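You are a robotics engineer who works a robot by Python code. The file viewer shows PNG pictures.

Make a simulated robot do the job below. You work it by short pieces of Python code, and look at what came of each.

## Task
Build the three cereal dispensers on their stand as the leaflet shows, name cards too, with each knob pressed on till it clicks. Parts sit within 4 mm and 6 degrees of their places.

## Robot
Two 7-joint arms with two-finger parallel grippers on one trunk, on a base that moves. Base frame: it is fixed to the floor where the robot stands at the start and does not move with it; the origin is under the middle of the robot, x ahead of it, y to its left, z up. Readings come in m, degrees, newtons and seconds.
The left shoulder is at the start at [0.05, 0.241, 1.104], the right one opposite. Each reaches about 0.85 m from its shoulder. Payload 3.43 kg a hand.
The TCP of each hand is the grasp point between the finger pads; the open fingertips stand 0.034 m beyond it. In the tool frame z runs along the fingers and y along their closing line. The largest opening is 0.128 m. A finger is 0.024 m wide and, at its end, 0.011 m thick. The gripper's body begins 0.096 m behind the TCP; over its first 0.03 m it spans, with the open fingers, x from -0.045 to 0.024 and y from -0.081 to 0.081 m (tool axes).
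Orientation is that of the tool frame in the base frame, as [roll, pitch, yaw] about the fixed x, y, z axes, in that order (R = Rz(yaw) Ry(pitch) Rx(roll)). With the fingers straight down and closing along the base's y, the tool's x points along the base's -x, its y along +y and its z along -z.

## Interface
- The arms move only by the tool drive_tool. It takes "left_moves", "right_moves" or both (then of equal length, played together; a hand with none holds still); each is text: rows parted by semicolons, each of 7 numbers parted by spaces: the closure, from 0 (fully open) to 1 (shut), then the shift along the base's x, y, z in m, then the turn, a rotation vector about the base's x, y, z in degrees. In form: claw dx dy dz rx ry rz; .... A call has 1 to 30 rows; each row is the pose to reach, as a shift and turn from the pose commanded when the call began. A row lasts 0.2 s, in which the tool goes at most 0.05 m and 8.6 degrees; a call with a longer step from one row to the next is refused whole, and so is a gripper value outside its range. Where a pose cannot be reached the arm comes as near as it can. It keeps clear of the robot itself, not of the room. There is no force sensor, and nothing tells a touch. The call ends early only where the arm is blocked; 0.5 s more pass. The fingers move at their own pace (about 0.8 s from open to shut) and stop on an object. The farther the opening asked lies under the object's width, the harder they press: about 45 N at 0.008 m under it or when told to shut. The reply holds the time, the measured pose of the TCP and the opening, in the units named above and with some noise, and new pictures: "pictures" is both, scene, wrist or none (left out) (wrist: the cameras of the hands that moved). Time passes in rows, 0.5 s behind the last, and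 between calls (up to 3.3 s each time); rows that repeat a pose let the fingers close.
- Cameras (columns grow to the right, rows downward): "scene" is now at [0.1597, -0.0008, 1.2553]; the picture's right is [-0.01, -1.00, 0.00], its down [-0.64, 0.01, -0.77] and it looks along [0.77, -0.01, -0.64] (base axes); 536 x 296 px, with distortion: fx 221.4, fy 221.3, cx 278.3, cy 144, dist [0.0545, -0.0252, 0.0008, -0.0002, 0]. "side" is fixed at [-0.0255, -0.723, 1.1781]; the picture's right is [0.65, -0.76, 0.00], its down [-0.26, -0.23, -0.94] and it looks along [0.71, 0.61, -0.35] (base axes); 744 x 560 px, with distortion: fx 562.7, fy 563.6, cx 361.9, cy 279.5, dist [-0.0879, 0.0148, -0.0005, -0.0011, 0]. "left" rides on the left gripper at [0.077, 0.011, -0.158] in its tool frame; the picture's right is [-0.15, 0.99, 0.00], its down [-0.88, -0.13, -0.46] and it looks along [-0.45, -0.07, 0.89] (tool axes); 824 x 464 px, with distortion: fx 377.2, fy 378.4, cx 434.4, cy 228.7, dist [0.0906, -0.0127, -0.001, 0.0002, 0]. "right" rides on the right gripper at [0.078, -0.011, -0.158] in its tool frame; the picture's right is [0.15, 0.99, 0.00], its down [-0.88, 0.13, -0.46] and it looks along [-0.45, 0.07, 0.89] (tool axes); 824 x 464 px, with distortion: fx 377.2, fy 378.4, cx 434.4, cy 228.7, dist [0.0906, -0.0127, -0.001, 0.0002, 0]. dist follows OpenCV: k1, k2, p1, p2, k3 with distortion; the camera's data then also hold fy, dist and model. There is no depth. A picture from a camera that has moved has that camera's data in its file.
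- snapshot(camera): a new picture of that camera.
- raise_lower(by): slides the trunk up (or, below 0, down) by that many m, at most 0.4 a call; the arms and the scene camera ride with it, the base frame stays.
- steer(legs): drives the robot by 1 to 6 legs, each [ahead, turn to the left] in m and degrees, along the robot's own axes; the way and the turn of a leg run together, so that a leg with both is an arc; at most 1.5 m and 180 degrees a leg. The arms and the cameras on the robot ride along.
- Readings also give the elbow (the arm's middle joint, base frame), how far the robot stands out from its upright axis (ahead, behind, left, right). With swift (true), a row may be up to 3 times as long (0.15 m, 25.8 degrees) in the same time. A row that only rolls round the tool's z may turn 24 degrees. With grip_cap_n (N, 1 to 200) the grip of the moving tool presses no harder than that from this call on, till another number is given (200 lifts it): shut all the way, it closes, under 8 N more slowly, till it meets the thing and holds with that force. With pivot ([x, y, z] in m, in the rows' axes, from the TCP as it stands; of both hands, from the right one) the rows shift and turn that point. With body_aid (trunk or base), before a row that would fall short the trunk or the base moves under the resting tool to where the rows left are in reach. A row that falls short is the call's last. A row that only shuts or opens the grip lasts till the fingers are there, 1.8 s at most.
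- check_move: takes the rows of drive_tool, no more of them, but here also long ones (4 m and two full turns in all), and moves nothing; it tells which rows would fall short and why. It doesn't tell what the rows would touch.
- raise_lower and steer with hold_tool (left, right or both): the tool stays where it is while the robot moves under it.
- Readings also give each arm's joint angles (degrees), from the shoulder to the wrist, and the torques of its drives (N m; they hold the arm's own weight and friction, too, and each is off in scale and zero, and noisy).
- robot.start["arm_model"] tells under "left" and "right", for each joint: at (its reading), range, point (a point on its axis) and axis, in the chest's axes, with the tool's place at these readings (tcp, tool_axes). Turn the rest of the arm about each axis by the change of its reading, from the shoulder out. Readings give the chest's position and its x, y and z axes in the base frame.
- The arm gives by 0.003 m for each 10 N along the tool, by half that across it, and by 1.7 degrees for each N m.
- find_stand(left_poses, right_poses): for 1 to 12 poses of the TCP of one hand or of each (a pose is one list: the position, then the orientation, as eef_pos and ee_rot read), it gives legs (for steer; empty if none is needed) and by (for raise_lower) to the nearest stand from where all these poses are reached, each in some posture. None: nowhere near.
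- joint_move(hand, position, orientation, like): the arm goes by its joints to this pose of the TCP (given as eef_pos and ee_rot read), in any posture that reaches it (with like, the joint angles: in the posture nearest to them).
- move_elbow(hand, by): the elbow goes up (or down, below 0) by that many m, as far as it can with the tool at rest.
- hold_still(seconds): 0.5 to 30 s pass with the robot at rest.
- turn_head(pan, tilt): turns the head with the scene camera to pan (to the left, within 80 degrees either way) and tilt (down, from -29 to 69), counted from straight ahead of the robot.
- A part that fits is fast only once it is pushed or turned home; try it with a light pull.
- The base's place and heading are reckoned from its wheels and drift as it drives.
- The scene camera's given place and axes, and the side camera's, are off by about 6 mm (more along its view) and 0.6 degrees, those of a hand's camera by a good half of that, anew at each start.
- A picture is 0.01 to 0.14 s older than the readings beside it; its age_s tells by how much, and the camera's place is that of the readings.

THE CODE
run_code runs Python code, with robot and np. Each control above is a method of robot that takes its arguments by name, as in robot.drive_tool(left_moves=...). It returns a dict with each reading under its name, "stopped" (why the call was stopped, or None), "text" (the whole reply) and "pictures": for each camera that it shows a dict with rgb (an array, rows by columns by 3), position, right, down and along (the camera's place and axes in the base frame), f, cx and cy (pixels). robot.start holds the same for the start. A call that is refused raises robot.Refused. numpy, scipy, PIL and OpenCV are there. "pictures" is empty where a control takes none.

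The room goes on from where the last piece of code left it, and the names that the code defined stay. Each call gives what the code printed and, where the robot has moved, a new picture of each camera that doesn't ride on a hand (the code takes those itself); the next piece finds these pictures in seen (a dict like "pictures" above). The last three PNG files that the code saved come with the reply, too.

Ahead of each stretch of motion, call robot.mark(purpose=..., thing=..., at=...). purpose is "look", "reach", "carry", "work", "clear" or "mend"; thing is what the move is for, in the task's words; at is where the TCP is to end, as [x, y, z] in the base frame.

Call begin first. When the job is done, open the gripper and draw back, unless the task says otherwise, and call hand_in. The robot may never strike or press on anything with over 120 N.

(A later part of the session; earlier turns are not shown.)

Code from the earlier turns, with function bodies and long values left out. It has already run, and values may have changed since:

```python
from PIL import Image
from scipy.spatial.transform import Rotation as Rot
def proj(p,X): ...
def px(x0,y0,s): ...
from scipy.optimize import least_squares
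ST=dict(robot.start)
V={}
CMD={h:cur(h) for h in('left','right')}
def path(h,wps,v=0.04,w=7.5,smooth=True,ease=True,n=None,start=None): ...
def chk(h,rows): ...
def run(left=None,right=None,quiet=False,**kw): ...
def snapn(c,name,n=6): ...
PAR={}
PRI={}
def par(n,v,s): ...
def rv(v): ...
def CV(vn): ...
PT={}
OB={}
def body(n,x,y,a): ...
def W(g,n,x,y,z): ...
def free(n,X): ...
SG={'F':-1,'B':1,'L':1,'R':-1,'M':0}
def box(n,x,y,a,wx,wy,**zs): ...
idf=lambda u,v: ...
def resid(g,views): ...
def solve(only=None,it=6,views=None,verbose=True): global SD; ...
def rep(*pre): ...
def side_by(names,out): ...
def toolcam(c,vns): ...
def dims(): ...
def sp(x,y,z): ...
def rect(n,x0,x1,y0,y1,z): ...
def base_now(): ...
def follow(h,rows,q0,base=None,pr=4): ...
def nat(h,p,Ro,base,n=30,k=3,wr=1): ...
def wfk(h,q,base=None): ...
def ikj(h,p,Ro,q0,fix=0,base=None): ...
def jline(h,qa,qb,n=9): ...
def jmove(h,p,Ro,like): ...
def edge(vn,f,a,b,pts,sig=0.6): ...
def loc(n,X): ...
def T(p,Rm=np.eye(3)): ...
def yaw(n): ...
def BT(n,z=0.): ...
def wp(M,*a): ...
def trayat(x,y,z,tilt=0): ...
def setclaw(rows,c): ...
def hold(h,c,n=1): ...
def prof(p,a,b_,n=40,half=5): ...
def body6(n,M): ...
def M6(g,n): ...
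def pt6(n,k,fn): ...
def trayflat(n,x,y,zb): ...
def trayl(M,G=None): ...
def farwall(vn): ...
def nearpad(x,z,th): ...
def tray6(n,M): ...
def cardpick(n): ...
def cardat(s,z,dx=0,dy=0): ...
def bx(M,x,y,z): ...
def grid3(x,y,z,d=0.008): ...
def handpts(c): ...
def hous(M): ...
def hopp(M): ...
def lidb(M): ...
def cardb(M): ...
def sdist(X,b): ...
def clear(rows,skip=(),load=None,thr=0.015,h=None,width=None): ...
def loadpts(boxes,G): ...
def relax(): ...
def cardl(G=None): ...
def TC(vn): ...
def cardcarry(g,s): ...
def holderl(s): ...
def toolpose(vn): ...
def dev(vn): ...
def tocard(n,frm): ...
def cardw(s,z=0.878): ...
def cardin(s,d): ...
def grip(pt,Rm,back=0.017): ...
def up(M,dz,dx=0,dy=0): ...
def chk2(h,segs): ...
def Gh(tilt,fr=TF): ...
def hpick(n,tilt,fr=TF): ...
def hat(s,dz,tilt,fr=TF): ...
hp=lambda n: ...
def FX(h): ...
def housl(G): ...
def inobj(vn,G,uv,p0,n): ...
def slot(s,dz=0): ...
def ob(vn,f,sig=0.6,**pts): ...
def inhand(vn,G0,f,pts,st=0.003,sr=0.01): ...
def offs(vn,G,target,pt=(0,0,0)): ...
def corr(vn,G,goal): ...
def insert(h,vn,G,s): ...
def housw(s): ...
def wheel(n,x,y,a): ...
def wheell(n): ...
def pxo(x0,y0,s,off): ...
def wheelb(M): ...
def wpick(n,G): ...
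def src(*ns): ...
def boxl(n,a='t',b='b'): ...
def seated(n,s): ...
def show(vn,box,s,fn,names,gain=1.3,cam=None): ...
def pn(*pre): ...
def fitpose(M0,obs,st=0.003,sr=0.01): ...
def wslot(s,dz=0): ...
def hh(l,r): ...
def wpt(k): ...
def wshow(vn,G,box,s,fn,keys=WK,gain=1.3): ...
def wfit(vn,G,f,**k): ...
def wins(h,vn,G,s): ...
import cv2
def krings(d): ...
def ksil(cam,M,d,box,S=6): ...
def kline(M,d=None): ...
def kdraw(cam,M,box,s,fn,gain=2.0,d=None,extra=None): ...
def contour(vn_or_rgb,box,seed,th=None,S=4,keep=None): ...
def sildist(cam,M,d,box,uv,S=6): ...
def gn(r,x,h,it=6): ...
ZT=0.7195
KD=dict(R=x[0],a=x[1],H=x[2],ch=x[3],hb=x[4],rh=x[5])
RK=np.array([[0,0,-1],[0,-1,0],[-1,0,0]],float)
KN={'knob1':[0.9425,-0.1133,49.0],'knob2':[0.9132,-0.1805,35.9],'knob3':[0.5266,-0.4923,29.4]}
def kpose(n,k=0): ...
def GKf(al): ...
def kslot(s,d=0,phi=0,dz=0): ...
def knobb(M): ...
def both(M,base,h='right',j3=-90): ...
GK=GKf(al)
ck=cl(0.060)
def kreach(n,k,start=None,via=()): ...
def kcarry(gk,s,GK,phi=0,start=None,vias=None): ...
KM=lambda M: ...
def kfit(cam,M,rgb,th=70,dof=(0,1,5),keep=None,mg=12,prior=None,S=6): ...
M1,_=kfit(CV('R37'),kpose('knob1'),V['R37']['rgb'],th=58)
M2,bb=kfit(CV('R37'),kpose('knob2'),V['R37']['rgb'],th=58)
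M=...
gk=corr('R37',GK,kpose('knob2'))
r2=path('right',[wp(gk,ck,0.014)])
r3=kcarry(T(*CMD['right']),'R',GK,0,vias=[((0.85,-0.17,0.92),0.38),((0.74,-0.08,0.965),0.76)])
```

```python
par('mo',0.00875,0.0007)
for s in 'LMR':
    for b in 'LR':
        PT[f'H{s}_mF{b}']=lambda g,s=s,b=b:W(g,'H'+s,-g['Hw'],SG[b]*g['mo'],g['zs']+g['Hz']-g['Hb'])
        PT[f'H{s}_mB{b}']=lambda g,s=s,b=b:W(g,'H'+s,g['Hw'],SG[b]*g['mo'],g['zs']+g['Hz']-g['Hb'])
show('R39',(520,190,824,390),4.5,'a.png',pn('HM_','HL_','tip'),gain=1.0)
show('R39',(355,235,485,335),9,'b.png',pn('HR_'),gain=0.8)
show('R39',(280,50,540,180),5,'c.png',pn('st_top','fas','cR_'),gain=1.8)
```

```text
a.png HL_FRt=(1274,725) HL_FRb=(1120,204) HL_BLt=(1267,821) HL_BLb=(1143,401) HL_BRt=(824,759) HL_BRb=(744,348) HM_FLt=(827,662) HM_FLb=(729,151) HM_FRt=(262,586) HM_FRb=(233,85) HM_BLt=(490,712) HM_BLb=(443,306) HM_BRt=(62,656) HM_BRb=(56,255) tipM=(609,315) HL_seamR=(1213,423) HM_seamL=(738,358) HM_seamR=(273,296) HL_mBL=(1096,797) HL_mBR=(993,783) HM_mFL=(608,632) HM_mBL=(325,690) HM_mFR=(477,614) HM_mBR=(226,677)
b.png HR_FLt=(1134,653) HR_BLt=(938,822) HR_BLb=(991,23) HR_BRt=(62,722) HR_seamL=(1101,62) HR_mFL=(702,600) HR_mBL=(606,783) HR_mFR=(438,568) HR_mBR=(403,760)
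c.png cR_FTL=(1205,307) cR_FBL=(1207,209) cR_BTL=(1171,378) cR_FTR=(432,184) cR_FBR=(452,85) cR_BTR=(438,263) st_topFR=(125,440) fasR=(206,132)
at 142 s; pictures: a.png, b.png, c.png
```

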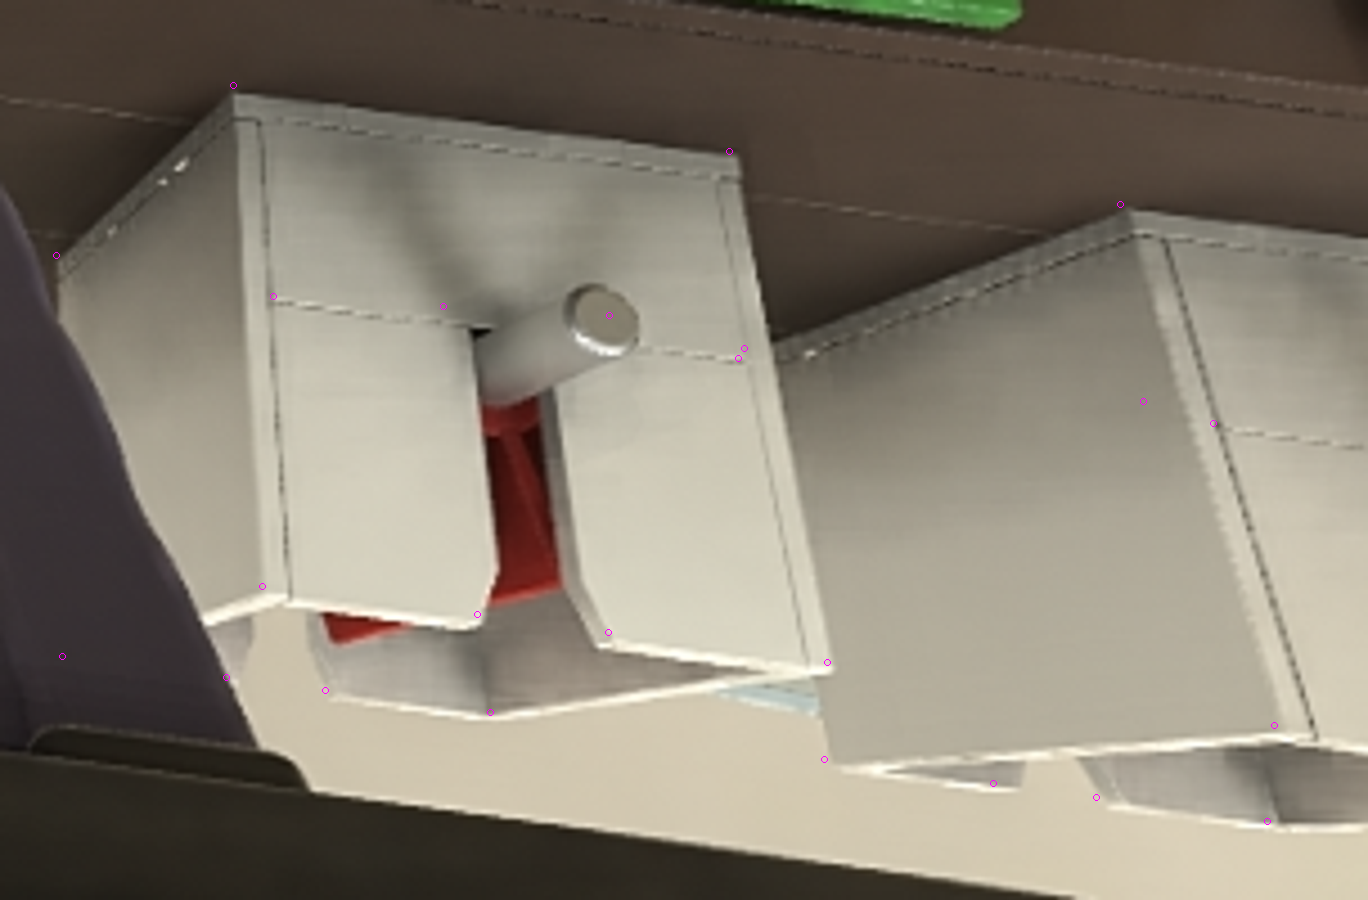

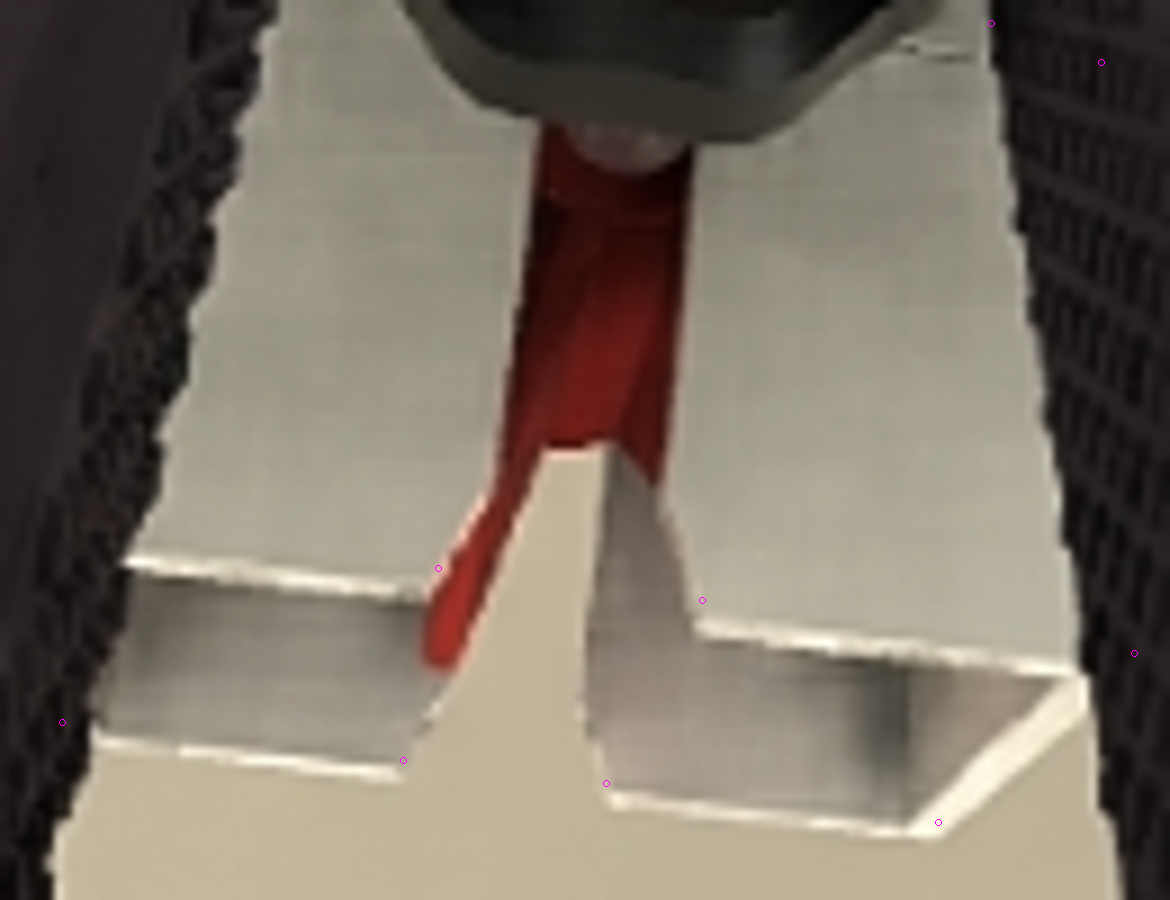

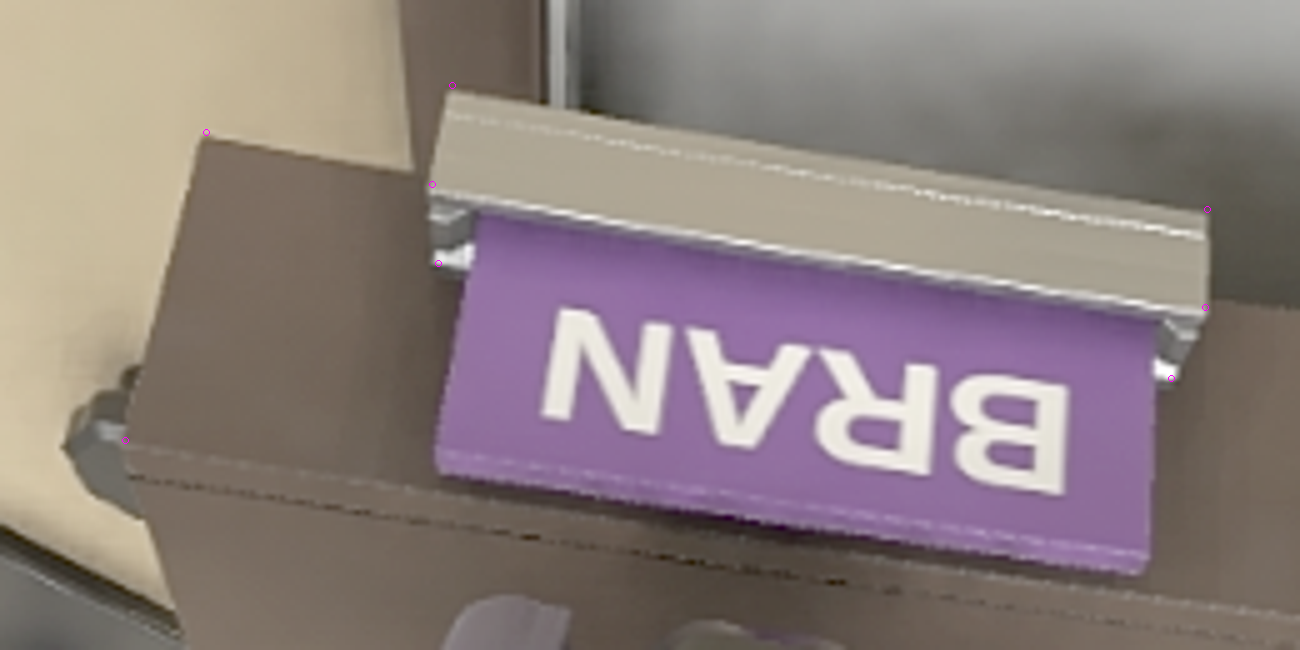

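```python
ob('R39',px(520,190,4.5),0.5,HM_FRb=(235,94),HM_FLb=(737,158),HM_FRt=(265,592),HM_FLt=(831,668),HM_BLt=(494,720),HM_BRb=(58,263),HM_seamR=(274,302),HM_seamL=(741,362),tipM=(605,318),HM_mFL=(603,639),HM_mFR=(480,621),HL_FRb=(1128,209),HL_FRt=(1283,733),HL_BRt=(833,768),HL_seamR=(1222,429))
ob('R39',px(355,235,9),0.5,HR_mFL=(699,618),HR_mFR=(428,587),HR_mBL=(609,805),HR_mBR=(399,780),HR_BLt=(937,840))
ob('R39',px(280,50,5),0.5,fasR=(202,135),st_topFR=(122,444,1.5),cR_FBR=(450,90),cR_FBL=(1209,213),cR_FTR=(429,188),cR_FTL=(1206,312))
solve(only=['R39','HM','HL','HR','mo','axM'],views=['R39','L16','R35','L15','L11','R33','R34','R29','L9']);rep('HR','HM','HL','mo','axM');dev('R39')
def kfit2(cam,M,f,rings,prior=(.002,.002,.001,1.0,1.0,3),scale=True):
    def mk(v): return M@T([0,0,0.018])@T(v[:3],Rot.from_rotvec(np.radians(v[3:6])).as_matrix())@T([0,0,-0.018])
    def r(v):
        d=dict(KD);d['R']+=v[6];L_=kline(KM(mk(v)),d);o=[v[:6]/prior,[v[6]/0.0002]]
        for k,pts in rings.items():
            U=proj(cam,L_[k]);A,B=U[:-1],U[1:];D=B-A
            for q in pts:
                q=np.array(f(*q));t=np.clip(((q-A)*D).sum(1)/(D*D).sum(1),0,1);e=q-A-t[:,None]*D;i=np.argmin((e*e).sum(1));o.append([(e[i,0]*D[i,1]-e[i,1]*D[i,0])/np.linalg.norm(D[i])/0.4])
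        return np.concatenate(o)
    s=least_squares(r,np.zeros(7),x_scale=[1e-3]*3+[1]*3+[1e-3]);print('knob shift mm',(s.x[:3]*1e3).round(2),'deg',s.x[3:6].round(2),'dR',(s.x[6]*1e3).round(2),'res',(s.fun[7:]*.4).round(1));return mk(s.x)
RG={0:[(280,430),(268,500),(252,570),(300,640),(345,700),(385,728),(470,730),(560,745),(630,700),(700,660),(714,590),(722,500)],
    1:[(432,309),(520,335),(603,339),(680,425),(745,490),(735,688),(660,735),(575,800),(470,783),(365,772),(290,680),(216,595),(236,500),(252,415),(340,362)],
    2:[(560,843),(460,835),(350,818),(280,735),(211,650),(640,778),(716,728)]}
Ki=kfit2(TC('R39'),np.linalg.inv(GK),px(360,130,7),RG);GKa=np.linalg.inv(Ki)
def koff(vn,G,s):
    M=np.linalg.inv(wslot(s))@toolpose(vn)@np.linalg.inv(G);ax=-M[:3,2];print(vn,'socket mouth in housing axes mm',(M[:3,3]*1e3).round(1),'axis yaw, pitch-up deg',np.degrees([np.arctan2(ax[1],ax[0]),np.arcsin(ax[2])]).round(2))
koff('R39',GKa,'R');rep('axR')
```

```text
R39 rms 1.03 [('HM_mFL', [2.4, 0.3])]
L16 rms 0.98 []
R35 rms 0.55 []
L15 rms 0.60 []
L11 rms 0.58 []
R33 rms 0.49 []
R34 rms 0.69 []
R29 rms 0.79 []
L9 rms 0.67 []
HR .x=801.05(0.05) .y=27.42(0.05) .a=0.25(0.05)
HM .x=800.82(0.07) .y=162.40(0.07) .a=0.29(0.08)
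HL .x=801.01(0.05) .y=296.73(0.05) .a=0.15(0.06)
mo =8.88(0.14)
axM .x=-58.44(0.24) .y=0.29(0.24)
true - commanded mm [-0.1 -2.1  0.1] deg [ 0.1   0.02 -0.03]
knob shift mm [-0.26 -0.29 -1.6 ] deg [-0.05  0.27 -1.37] dR 0.36 res [-0.4 -1.2 -1.2 -1.5 -0.9 -0.9 -0.1 -0.  -0.9 -1.2 -1.  -0.3 -0.3  1.   0.1  1.1  0.3 -0.4  0.5  0.1  1.2  0.8  1.8  0.2  0.4  0.2  0.4  0.3  0.4
  0.5  0.7 -0.4  1.  -0.6]
R39 socket mouth in housing axes mm [-66.   -1.8   0.4] axis yaw, pitch-up deg [0.01 0.25]
axR .x=-57.69(0.00) .y=0.85(0.00)
at 142 s; pictures: none, as the robot has not moved
```

```python
show('R38',(480,0,700,135),6,'a.png',pn('lid2_','lid2kk'),gain=1.8)
par('sxr',0.056,0.005);PT['screwBR']=lambda g:W(g,'st',g['sxr'],-g['sy'],g['sz']);PT['screwBL']=lambda g:W(g,'st',g['sxr'],g['sy'],g['sz'])
PT['baseBR']=lambda g:W(g,'st',g['xb'],-g['by'],g['bz'])
show('R38',(100,60,240,140),8,'b.png',pn('screwBR','baseBR'),gain=1.8)
for vn in('R37','R38'): kfit(CV(vn),kpose('knob1'),V[vn]['rgb'],th=58)
```

```text
a.png lid2_FR=(211,726) lid2_BR=(1167,664) lid2kk=(666,121)
b.png screwBR=(347,388) baseBR=(952,264)
knob fit {0: 0.01, 1: -0.02, 5: -0.24} rms px 0.75 136
knob fit {0: 1.81, 1: -1.49, 5: 0.6} rms px 0.60 136
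at 142 s; pictures: a.png, b.png
```

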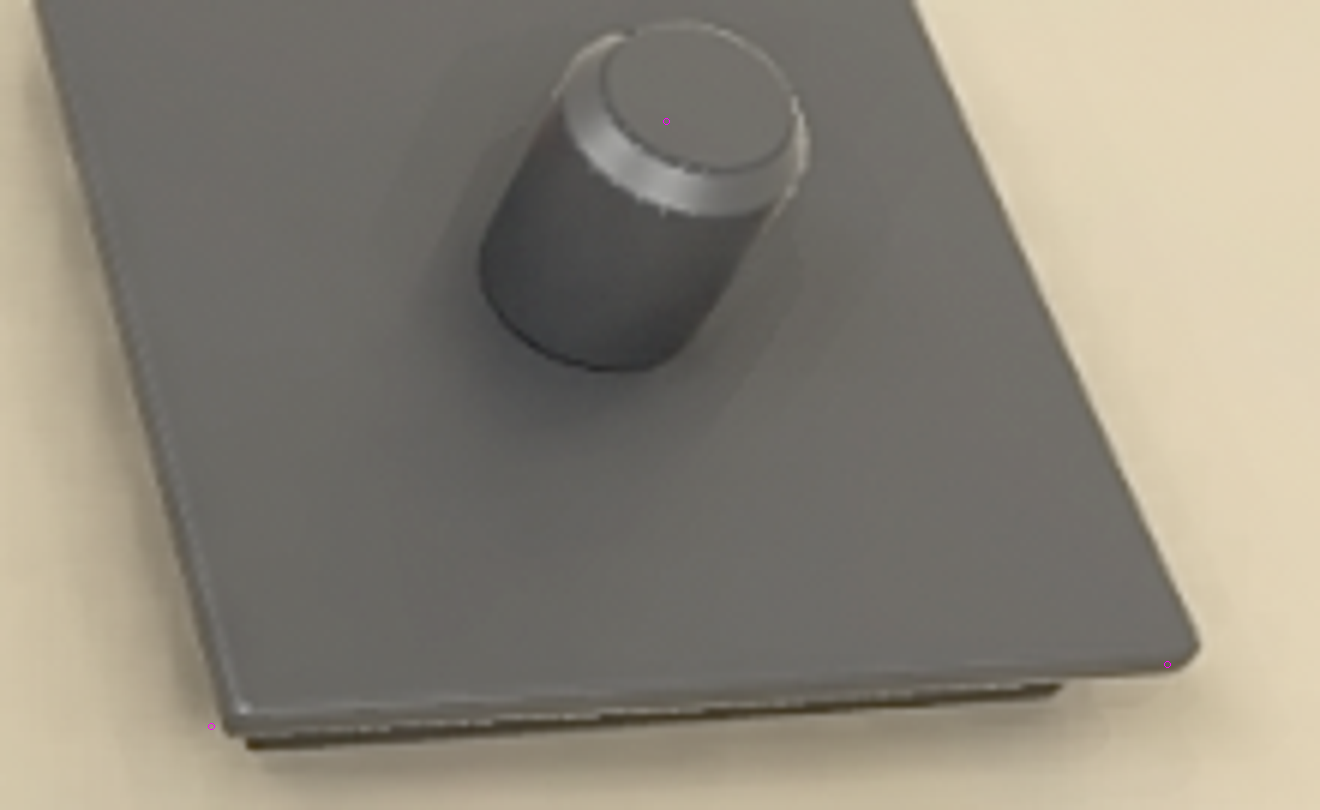

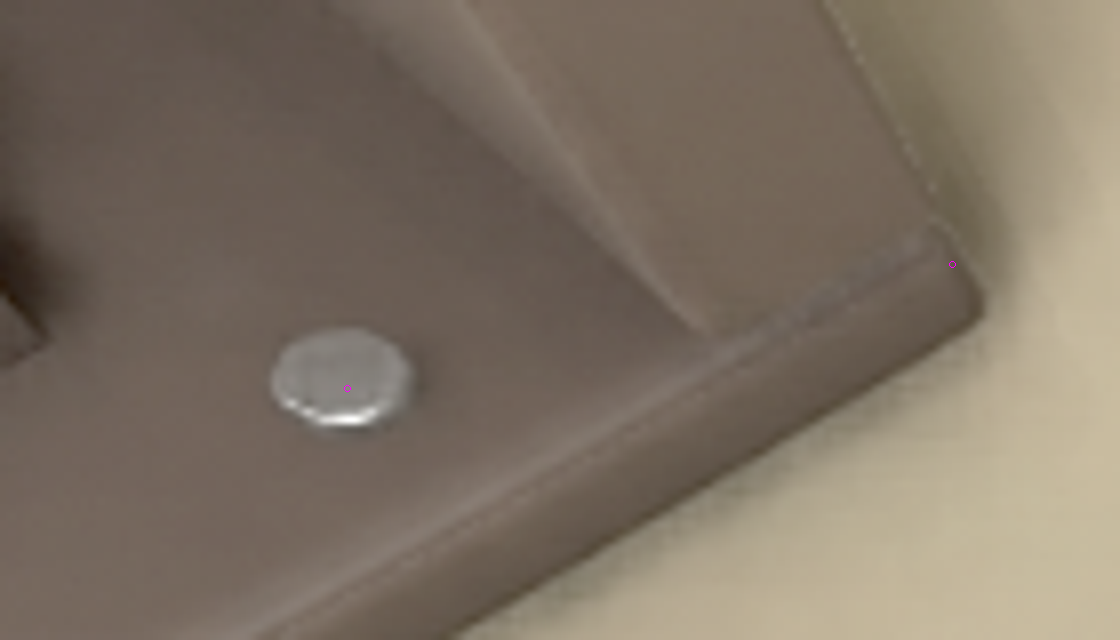

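```python
idf_=lambda u,v:(u,v)
free('k1c',[*KN['knob1'][:2],ZT+0.0223]);PRI['k1c.2']=(ZT+0.0223,0.0005)
for vn in('R37','R38'):
    M,_=kfit(CV(vn),kpose('knob1'),V[vn]['rgb'],th=58);ob(vn,idf_,0.3,k1c=tuple(proj(CV(vn),[(M@[0,0,0.0223,1])[:3]])[0]))
ob('R37',px(100,70,6),0.4,screwBR=(610,367));ob('R38',px(100,60,8),0.4,screwBR=(343,372))
ob('R38',px(480,0,6),0.5,lid2_FR=(224,716),lid2_BR=(1203,648),lid2kk=(697,97,1.5))
ob('R36',px(0,0,1.7),0.7,screwBR=(811,258))
solve(only=['R36','R37','R38','lid2','k1c','sxr'],views=['R36','R37','R38']);rep('k1c','sxr')
Mk=toolpose('R38')@np.linalg.inv(GK);print('model knob base at the pick (nominal grip)',Mk[:3,3],'table',ZT,'tilt',np.degrees(Rot.from_matrix(kpose('knob2')[:3,:3].T@Mk[:3,:3]).as_rotvec()).round(2))
K0=np.linalg.inv(toolpose('R38'))@kpose('knob2');print('knob in hand vs nominal',((GK@K0)[:3,3]*1e3).round(1))
```

```text
knob fit {0: 0.01, 1: -0.02, 5: -0.24} rms px 0.75 136
knob fit {0: 1.81, 1: -1.49, 5: 0.6} rms px 0.60 136
R36 rms 0.66 []
R37 rms 0.40 []
R38 rms 1.15 [('lid2_FR', [1.6, -0.6])]
k1c .0=942.60(0.64) .1=-113.55(0.41) .2=741.82(0.50)
sxr =55.13(0.59)
model knob base at the pick (nominal grip) [ 0.9148 -0.1807  0.7199] table 0.7195 tilt [-0.56  0.14  0.1 ]
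knob in hand vs nominal [-0.7  0.7 -0.4]
at 142 s; pictures: none, as the robot has not moved
```

```python
KD.update(R=0.0193,ch=0.0030)
Ki=kfit2(TC('R39'),np.linalg.inv(GK)@T([0,0,-0.0004]),px(360,130,7),RG,prior=(.002,.002,.0003,0.7,0.7,3));GKa=np.linalg.inv(Ki)
koff('R39',GKa,'R')
def kgoal(vn,G,s,d,dy=0,dz=0,phi=0):
    # keep the knob's present spin
    Mk=np.linalg.inv(wslot(s))@toolpose(vn)@np.linalg.inv(G);R_=Mk[:3,:3]@RK.T;sp=np.degrees(np.arctan2(R_[2,1],R_[1,1]))
    return corr(vn,G,up(kslot(s,d,sp),dz,0,dy))
dyR=0.0006
rows=path('right',[wp(kgoal('R39',GKa,'R',0.017,dyR,0.0003),1,0.003),wp(kgoal('R39',GKa,'R',0.004,dyR,0.0002),1,0.003)],ease=False,smooth=False)
print(len(rows),[r_[1].round(4) for r_ in rows],chk('right',rows))
print(ST['right_joint torques']);tq0=np.array(ST['right_joint torques'])
robot.mark(purpose='work',thing='first knob',at=(kslot('R')@GKa)[:3,3].tolist())
run(right=rows);print(ST['right_joint torques'])
snapn('right','R40');ob('R40',px(0,0,1))
show('R40',(300,110,560,340),4.5,'b.png',pn('HR_','tipR','st_top'),gain=1.2)
show('R40',(520,170,824,390),4.5,'a.png',pn('HM_','HL_','tip'),gain=1.0)
```

```text
knob shift mm [-0.78 -0.25 -0.21] deg [ 0.03  0.37 -1.57] dR -0.12 res [-0.2 -1.  -1.  -1.3 -0.7 -0.7  0.2  0.2 -0.6 -0.9 -0.8 -0.1 -0.3  1.   0.1  1.1  0.3 -0.6  0.3 -0.2  0.9  0.5  1.6  0.   0.2  0.1  0.4  0.3  0.5
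  0.6  0.7 -0.5  1.1 -0.7]
R39 socket mouth in housing axes mm [-67.   -1.9   1. ] axis yaw, pitch-up deg [-0.07  0.34]
7 [array([0.6997, 0.0274, 0.9346]), array([0.702 , 0.0287, 0.9344]), array([0.7046, 0.0287, 0.9344]), array([0.7072, 0.0287, 0.9343]), array([0.7098, 0.0287, 0.9343]), array([0.7124, 0.0287, 0.9343]), array([0.715 , 0.0287, 0.9343])] every row is in reach
[10.89, 0.92, 5.55, -1.16, -0.78, 0.2, -0.08]
right at [0.7155 0.0289 0.9337] err mm [ 0.5  0.2 -0.6] deg [ 0.1 -0.   0.1] w 0.0384 q [107.2, 26.4, -102.0, 126.5, -118.1, 89.3, -71.2] t 144.2
[11.24, 0.95, 5.82, -1.06, -0.78, 0.16, -0.08]
b.png st_topBR=(149,570) HR_FLt=(821,867) HR_FLb=(844,336) HR_FRt=(198,792) HR_FRb=(302,258) HR_BLt=(714,966) HR_BLb=(742,544) HR_BRt=(246,912) HR_BRb=(323,488) tipR=(568,487) HR_seamL=(802,550) HR_seamR=(293,482) HR_mFL=(587,838) HR_mBL=(538,945) HR_mFR=(441,821) HR_mBR=(428,932)
a.png HL_FRb=(1225,252) HL_BLt=(1369,919) HL_BLb=(1225,473) HL_BRt=(895,852) HL_BRb=(802,416) HM_FLt=(923,743) HM_FLb=(803,195) HM_FRt=(306,660) HM_FRb=(268,125) HM_BLt=(539,802) HM_BLb=(483,372) HM_BRt=(82,741) HM_BRb=(73,318) tipM=(683,364) HL_seamR=(1333,486) HM_seamL=(817,415) HM_seamR=(315,349) HL_mBL=(1187,893) HL_mBR=(1075,877) HM_mFL=(685,711) HM_mBL=(363,778) HM_mFR=(540,691) HM_mBR=(256,764)
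at 144 s; pictures: scene, side, R40.png, b.png, a.png
```

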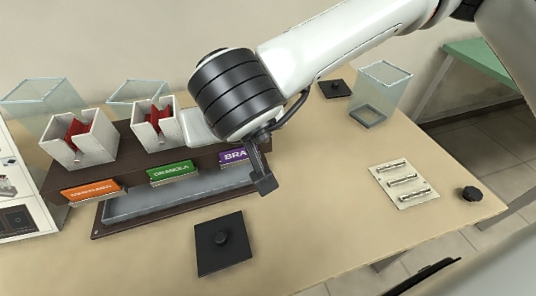

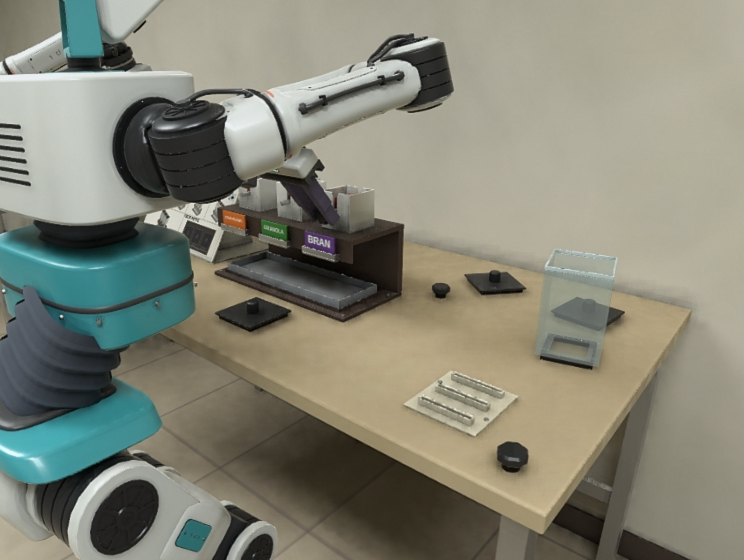

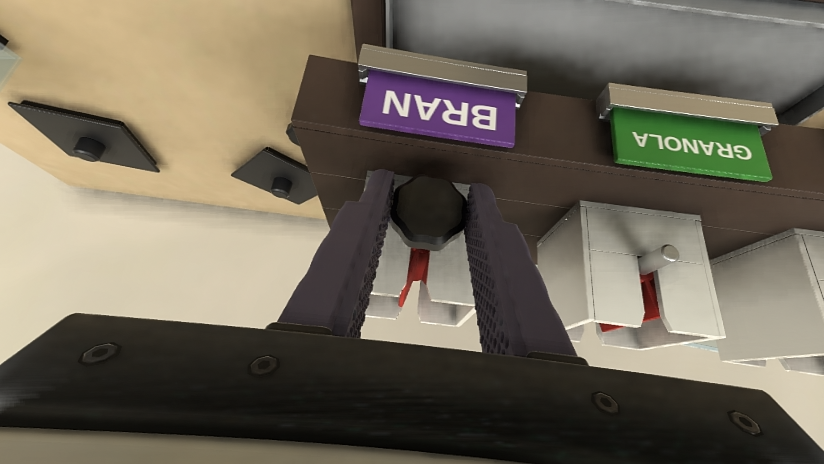

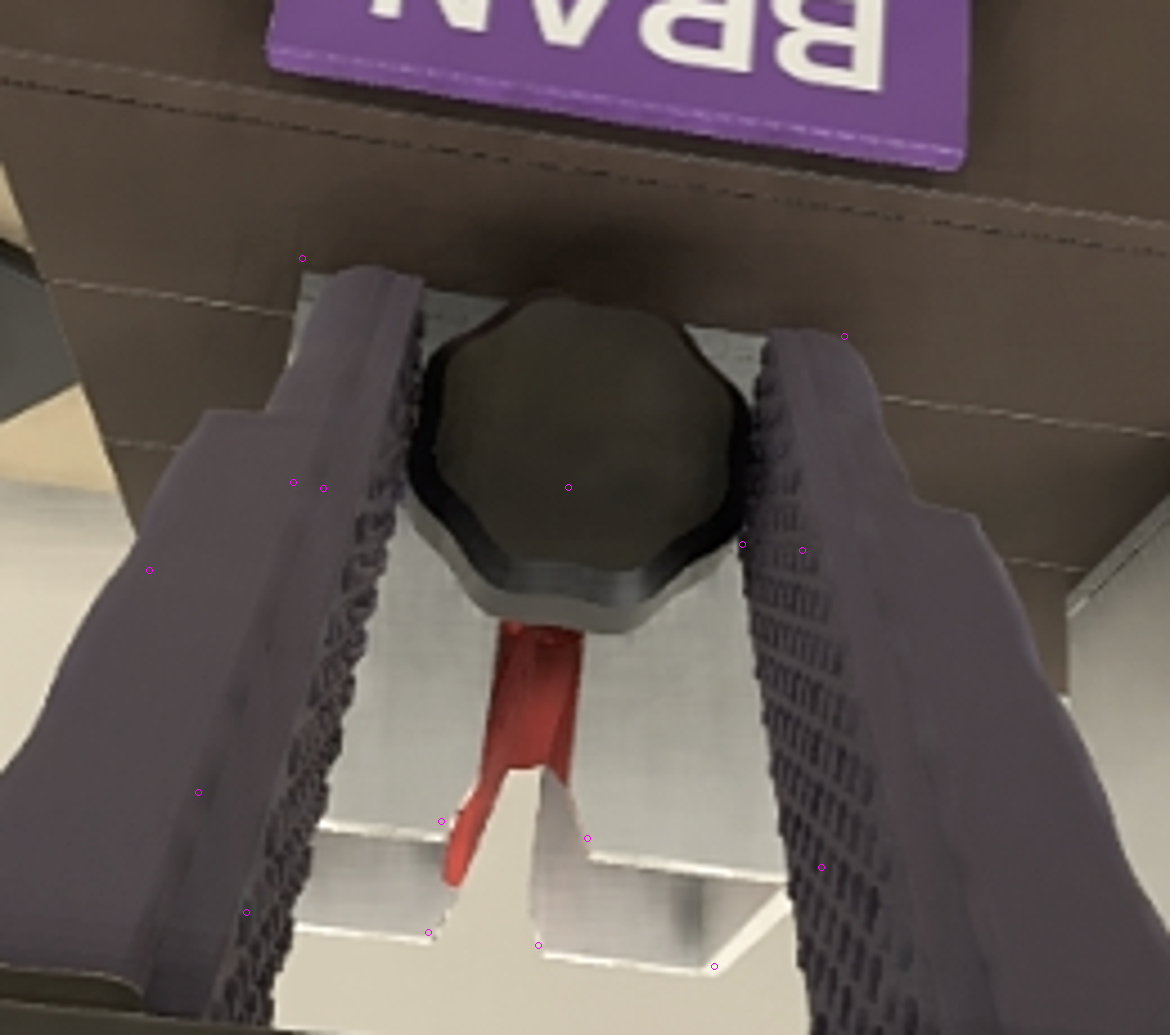

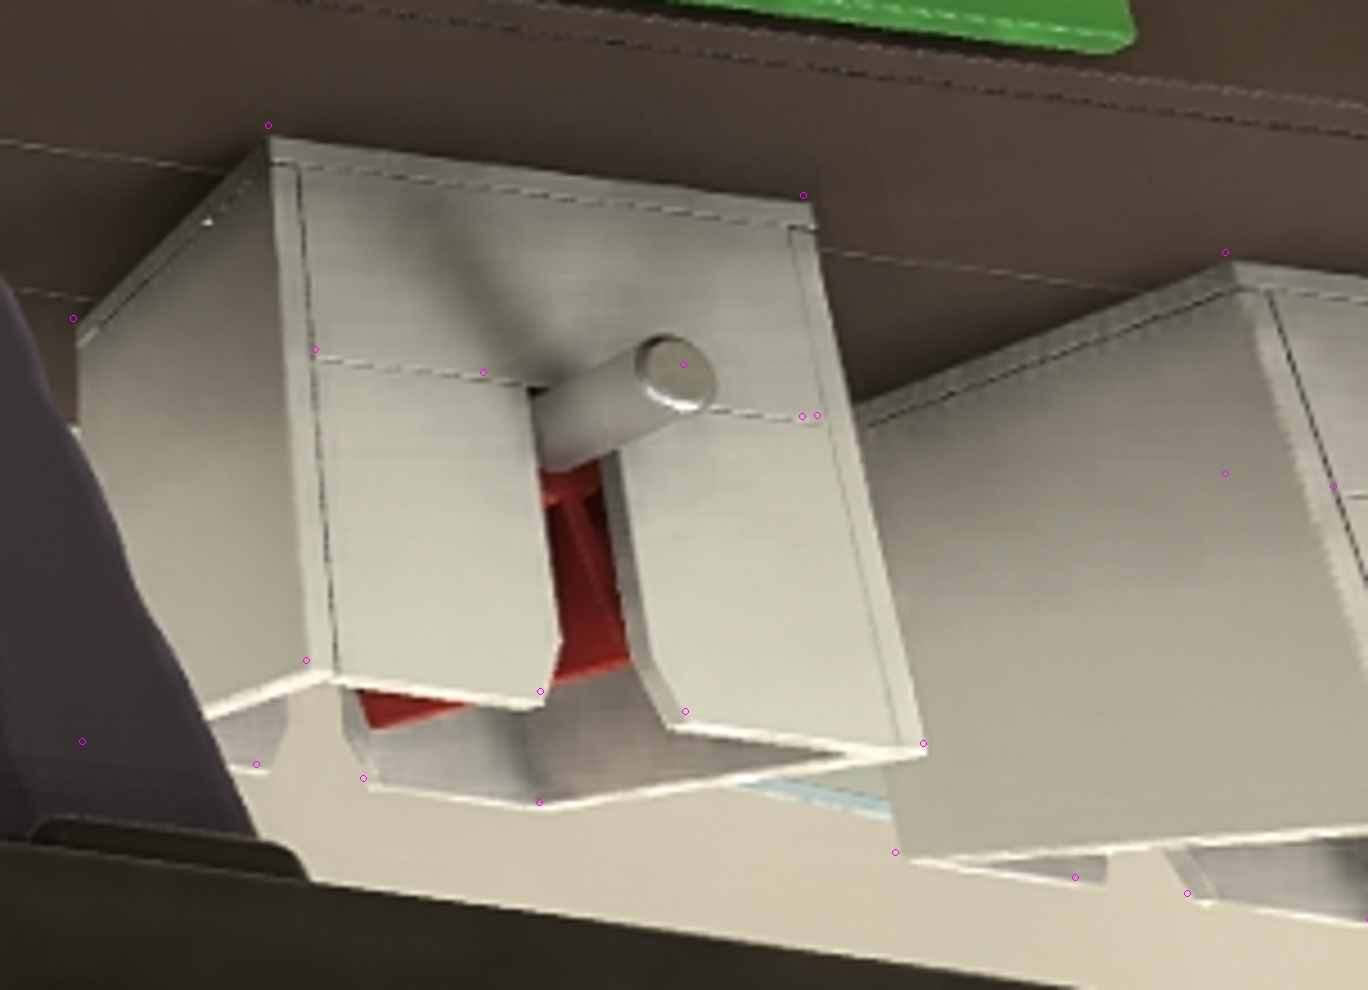

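```python
def track(src,dst,names=None,R_=7,sr=7,minc=0.8):
    ob(dst,idf_);cs,cd=CV(src),CV(dst);A=V[src]['rgb'].astype(np.float32).mean(2);B=V[dst]['rgb'].astype(np.float32).mean(2);out={}
    for n,o in OB[src].items():
        if names and not n.startswith(tuple(names)): continue
        X=np.array(PT[n](PAR));u=np.array(o[:2]);p0=proj(cd,[X])[0]+(u-proj(cs,[X])[0])
        sc=((X-cs['position'])@cs['along'])/((X-cd['position'])@cd['along']);S=4
        g=np.arange(-R_*S,R_*S+1)/S;g2=np.arange(-(R_+sr)*S,(R_+sr)*S+1)/S
        samp=lambda I,c,g:cv2.remap(I,*[x.astype(np.float32) for x in np.meshgrid(c[0]+g,c[1]+g)],cv2.INTER_CUBIC,borderMode=cv2.BORDER_REPLICATE)
        if not(R_<p0[0]<B.shape[1]-R_ and R_<p0[1]<B.shape[0]-R_): continue
        C=cv2.matchTemplate(samp(B,p0,g2),samp(A,u,g/sc),cv2.TM_CCOEFF_NORMED);j,i=np.unravel_index(C.argmax(),C.shape)
        if C.max()>minc and 'seam' not in n: out[n]=(p0[0]+i/S-sr,p0[1]+j/S-sr)
    return out
def tq(h='right',n=6):
    return np.mean([robot.snapshot(camera='scene')[h+'_joint torques'] for i in range(n)],0)
def force(t0,t1,h='right'):
    q=np.array(ST[h+'_joint angles'],float);p0=wfk(h,q)[0];J=np.array([(wfk(h,q+np.eye(7)[i]*0.1)[0]-p0)/np.radians(0.1) for i in range(7)])
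    return np.linalg.lstsq(J,np.array(t1)-np.array(t0),rcond=None)[0].round(1)
def hrep(vn,o):
    cv=CV(vn);print({n:(np.array(q)-proj(cv,[PT[n](PAR)])[0]-(np.array(OB[SRC][n][:2])-proj(CV(SRC),[PT[n](PAR)])[0])).round(1).tolist() for n,q in o.items()})
def look(vn,src,G,s):
    global SRC;SRC=src
    o=track(src,vn);mv={n:q for n,q in o.items() if n.startswith('H'+s+'_')}
    ob(vn,idf_,0.5,**{n:q for n,q in o.items() if n not in mv});solve(only=[vn],views=[vn]);print('housing px shift');hrep(vn,mv);dev(vn);koff(vn,G,s)
look('R40','R39',GKa,'R')
print(robot.snapshot(camera='scene').keys())
```

```text
R40 rms 1.37 [('HM_mFL', [3.0, 0.1])]
housing px shift
{'HR_mFL': [-0.1, 0.5], 'HR_mFR': [0.5, 0.7], 'HR_mBL': [0.1, 0.4], 'HR_mBR': [-0.7, 0.1], 'HR_BLt': [-0.3, 0.4]}
true - commanded mm [-0.4 -1.9 -0.3] deg [ 0.05 -0.03 -0.12]
R40 socket mouth in housing axes mm [-49.7   0.8  -0.2] axis yaw, pitch-up deg [-0.09  0.05]
dict_keys(['stopped', 'text', 'taken', 'pictures'])
at 144 s; pictures: none, as the robot has not moved
```

```python
tq0=np.array(ST['right_joint torques']);P0=T(*CMD['right'])
rows=path('right',[wp(up(P0,-0.001,0.0105),1,0.0027)],ease=False);print(len(rows))
robot.mark(purpose='work',thing='first knob',at=rows[-1][1].tolist())
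run(right=rows);print('force',force(tq0,ST['right_joint torques']))
snapn('right','R41');look('R41','R40' if 0 else 'R39',GKa,'R')
show('R41',(300,110,560,340),4.5,'b.png',pn('HR_','tipR','st_top'),gain=1.2)
snapn('side','D14',8);Image.fromarray(V['D14']['rgb'][160:260,290:400]).resize((1100,1000),Image.BICUBIC).save('a.png')
```

```text
4
right at [0.7223 0.0293 0.9344] err mm [-3.2  0.6  1.1] deg [ 0.  -0.   0.3] w 0.0384 q [107.0, 26.7, -102.2, 125.3, -118.4, 88.4, -72.7] t 145.2
force [ 9.   0.9 -2. ]
R41 rms 1.54 [('tipM', [1.4, 0.7]), ('HM_mFL', [3.3, 0.2])]
housing px shift
{'HR_mFL': [-0.1, 1.4], 'HR_mFR': [0.4, 1.4], 'HR_mBL': [-0.6, 0.7], 'HR_mBR': [-0.4, 0.7], 'HR_BLt': [-0.8, 0.6]}
true - commanded mm [-4.  -1.8  0.9] deg [ 0.03 -0.1   0.06]
R41 socket mouth in housing axes mm [-42.9   1.    0.1] axis yaw, pitch-up deg [0.09 0.12]
b.png st_topBR=(146,562) HR_FLt=(836,862) HR_FLb=(858,319) HR_FRt=(195,784) HR_FRb=(303,238) HR_BLt=(723,964) HR_BLb=(751,535) HR_BRt=(245,908) HR_BRb=(324,476) tipR=(576,471) HR_seamL=(815,538) HR_seamR=(294,467) HR_mFL=(595,832) HR_mBL=(542,942) HR_mFR=(445,814) HR_mBR=(430,929)
at 145 s; pictures: scene, side, b.png, D14.png, a.png
```

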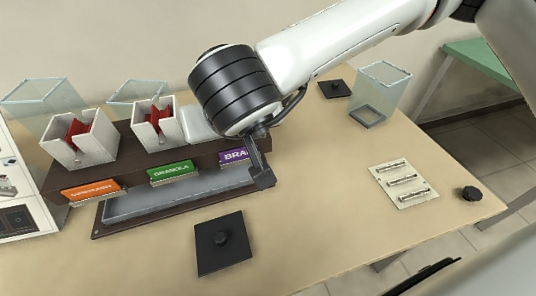

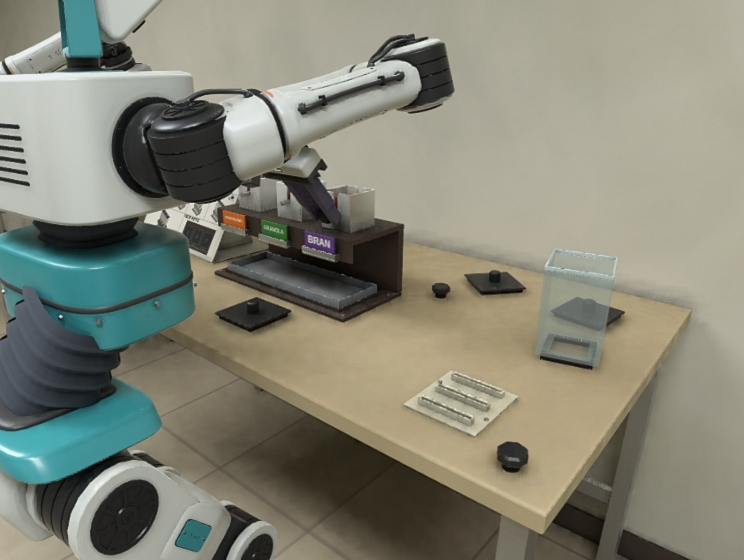

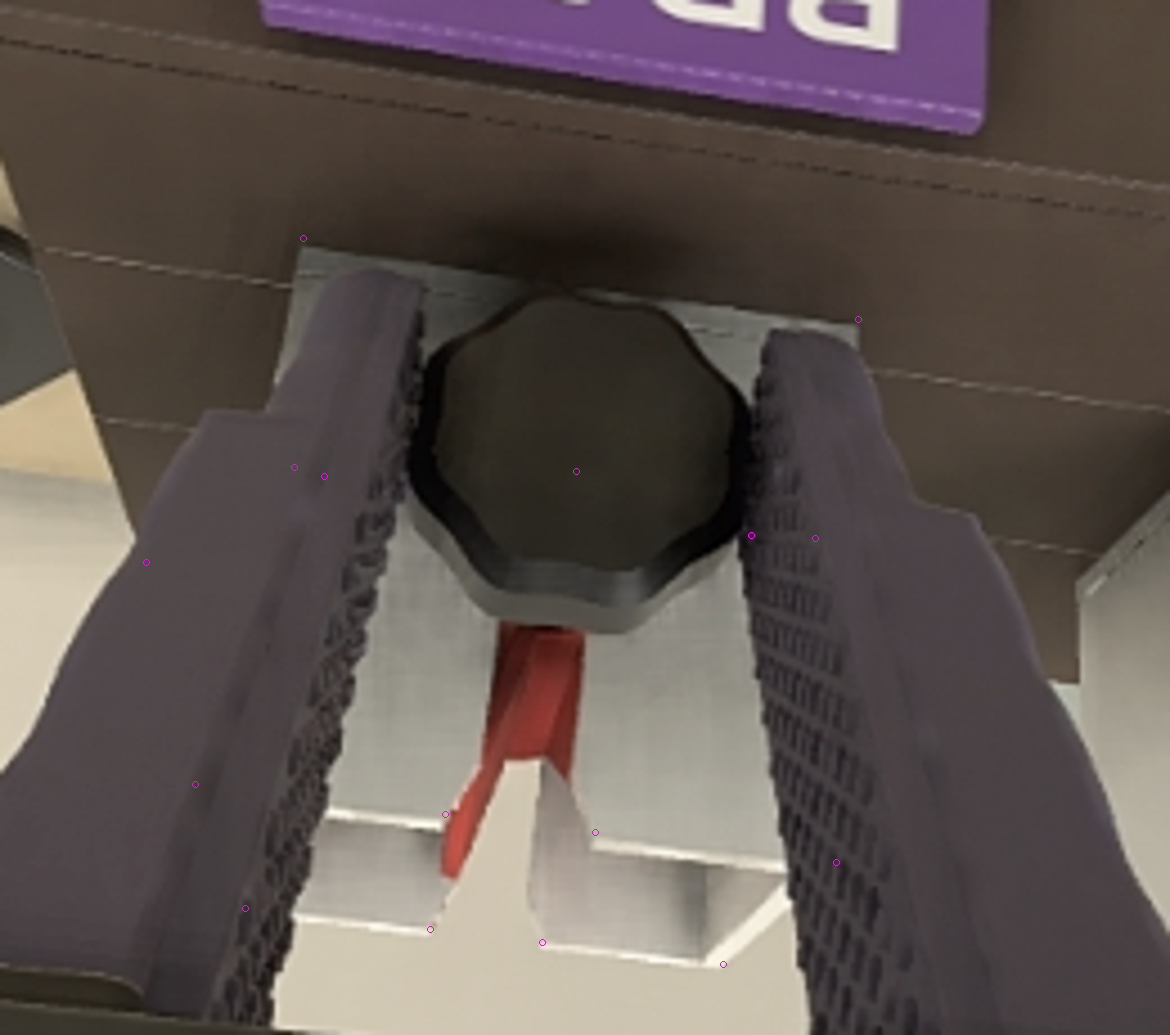

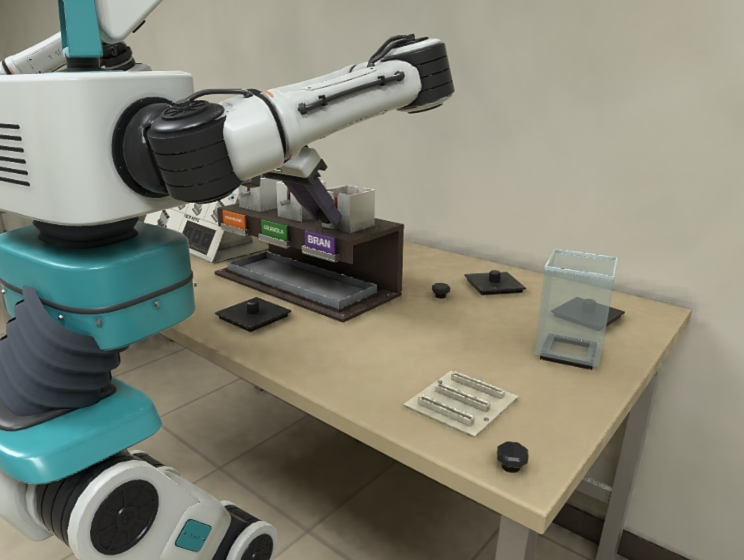

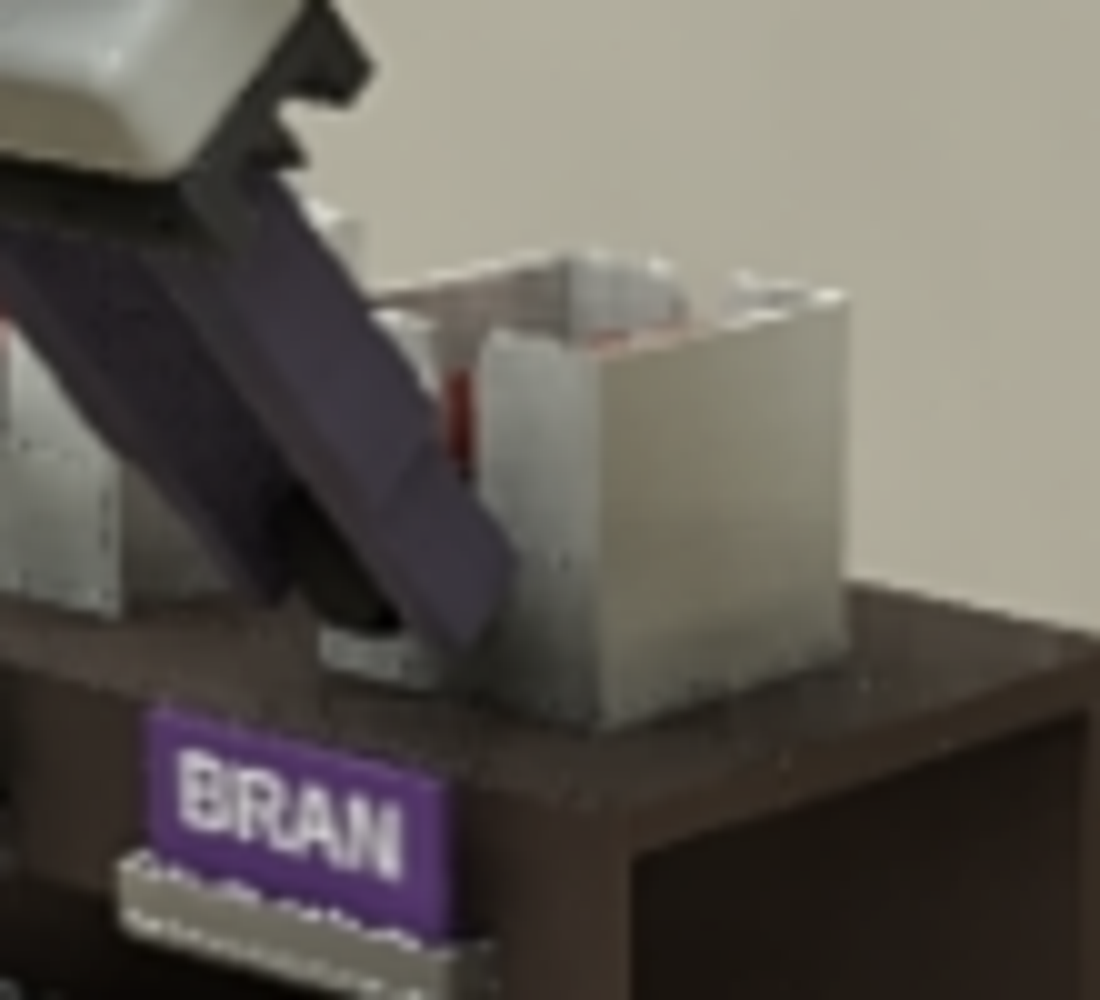

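```python
rows=path('right',[wp(up(P0,-0.0019,0.014),1,0.002)],ease=False);print(len(rows))
run(right=rows);print('force',force(tq0,ST['right_joint torques']))
snapn('right','R42');look('R42','R39',GKa,'R')
def blink(a,b,box,s,fn,gain=1.3):
    im=np.hstack([V[v]['rgb'][box[1]:box[3],box[0]:box[2]] for v in(a,b)]);Image.fromarray((255*(im/255.)**(1/gain)).astype(np.uint8)).resize((im.shape[1]*s,im.shape[0]*s),Image.BICUBIC).save(fn)
blink('R41','R42',(370,160,490,335),6,'a.png')
```

```text
2
right at [0.7226 0.0294 0.9348] err mm [-6.4  0.7  2.4] deg [-0.   0.1  0.3] w 0.0384 q [107.1, 26.8, -102.1, 125.0, -118.1, 88.3, -73.0] t 145.8
force [15.7  1.9 -4.4]
R42 rms 1.47 [('tipM', [1.3, 0.8]), ('HM_mFL', [3.0, 0.2])]
housing px shift
{'HR_mFL': [-0.1, 2.3], 'HR_mFR': [0.2, 2.5], 'HR_mBL': [-0.4, 0.8], 'HR_mBR': [-0.3, 0.7], 'HR_BLt': [-1.0, 0.8]}
true - commanded mm [-7.2 -1.7  2.4] deg [0.02 0.16 0.1 ]
R42 socket mouth in housing axes mm [-42.6   1.    0.5] axis yaw, pitch-up deg [ 0.14 -0.14]
at 146 s; pictures: scene, side, R42.png, a.png
```

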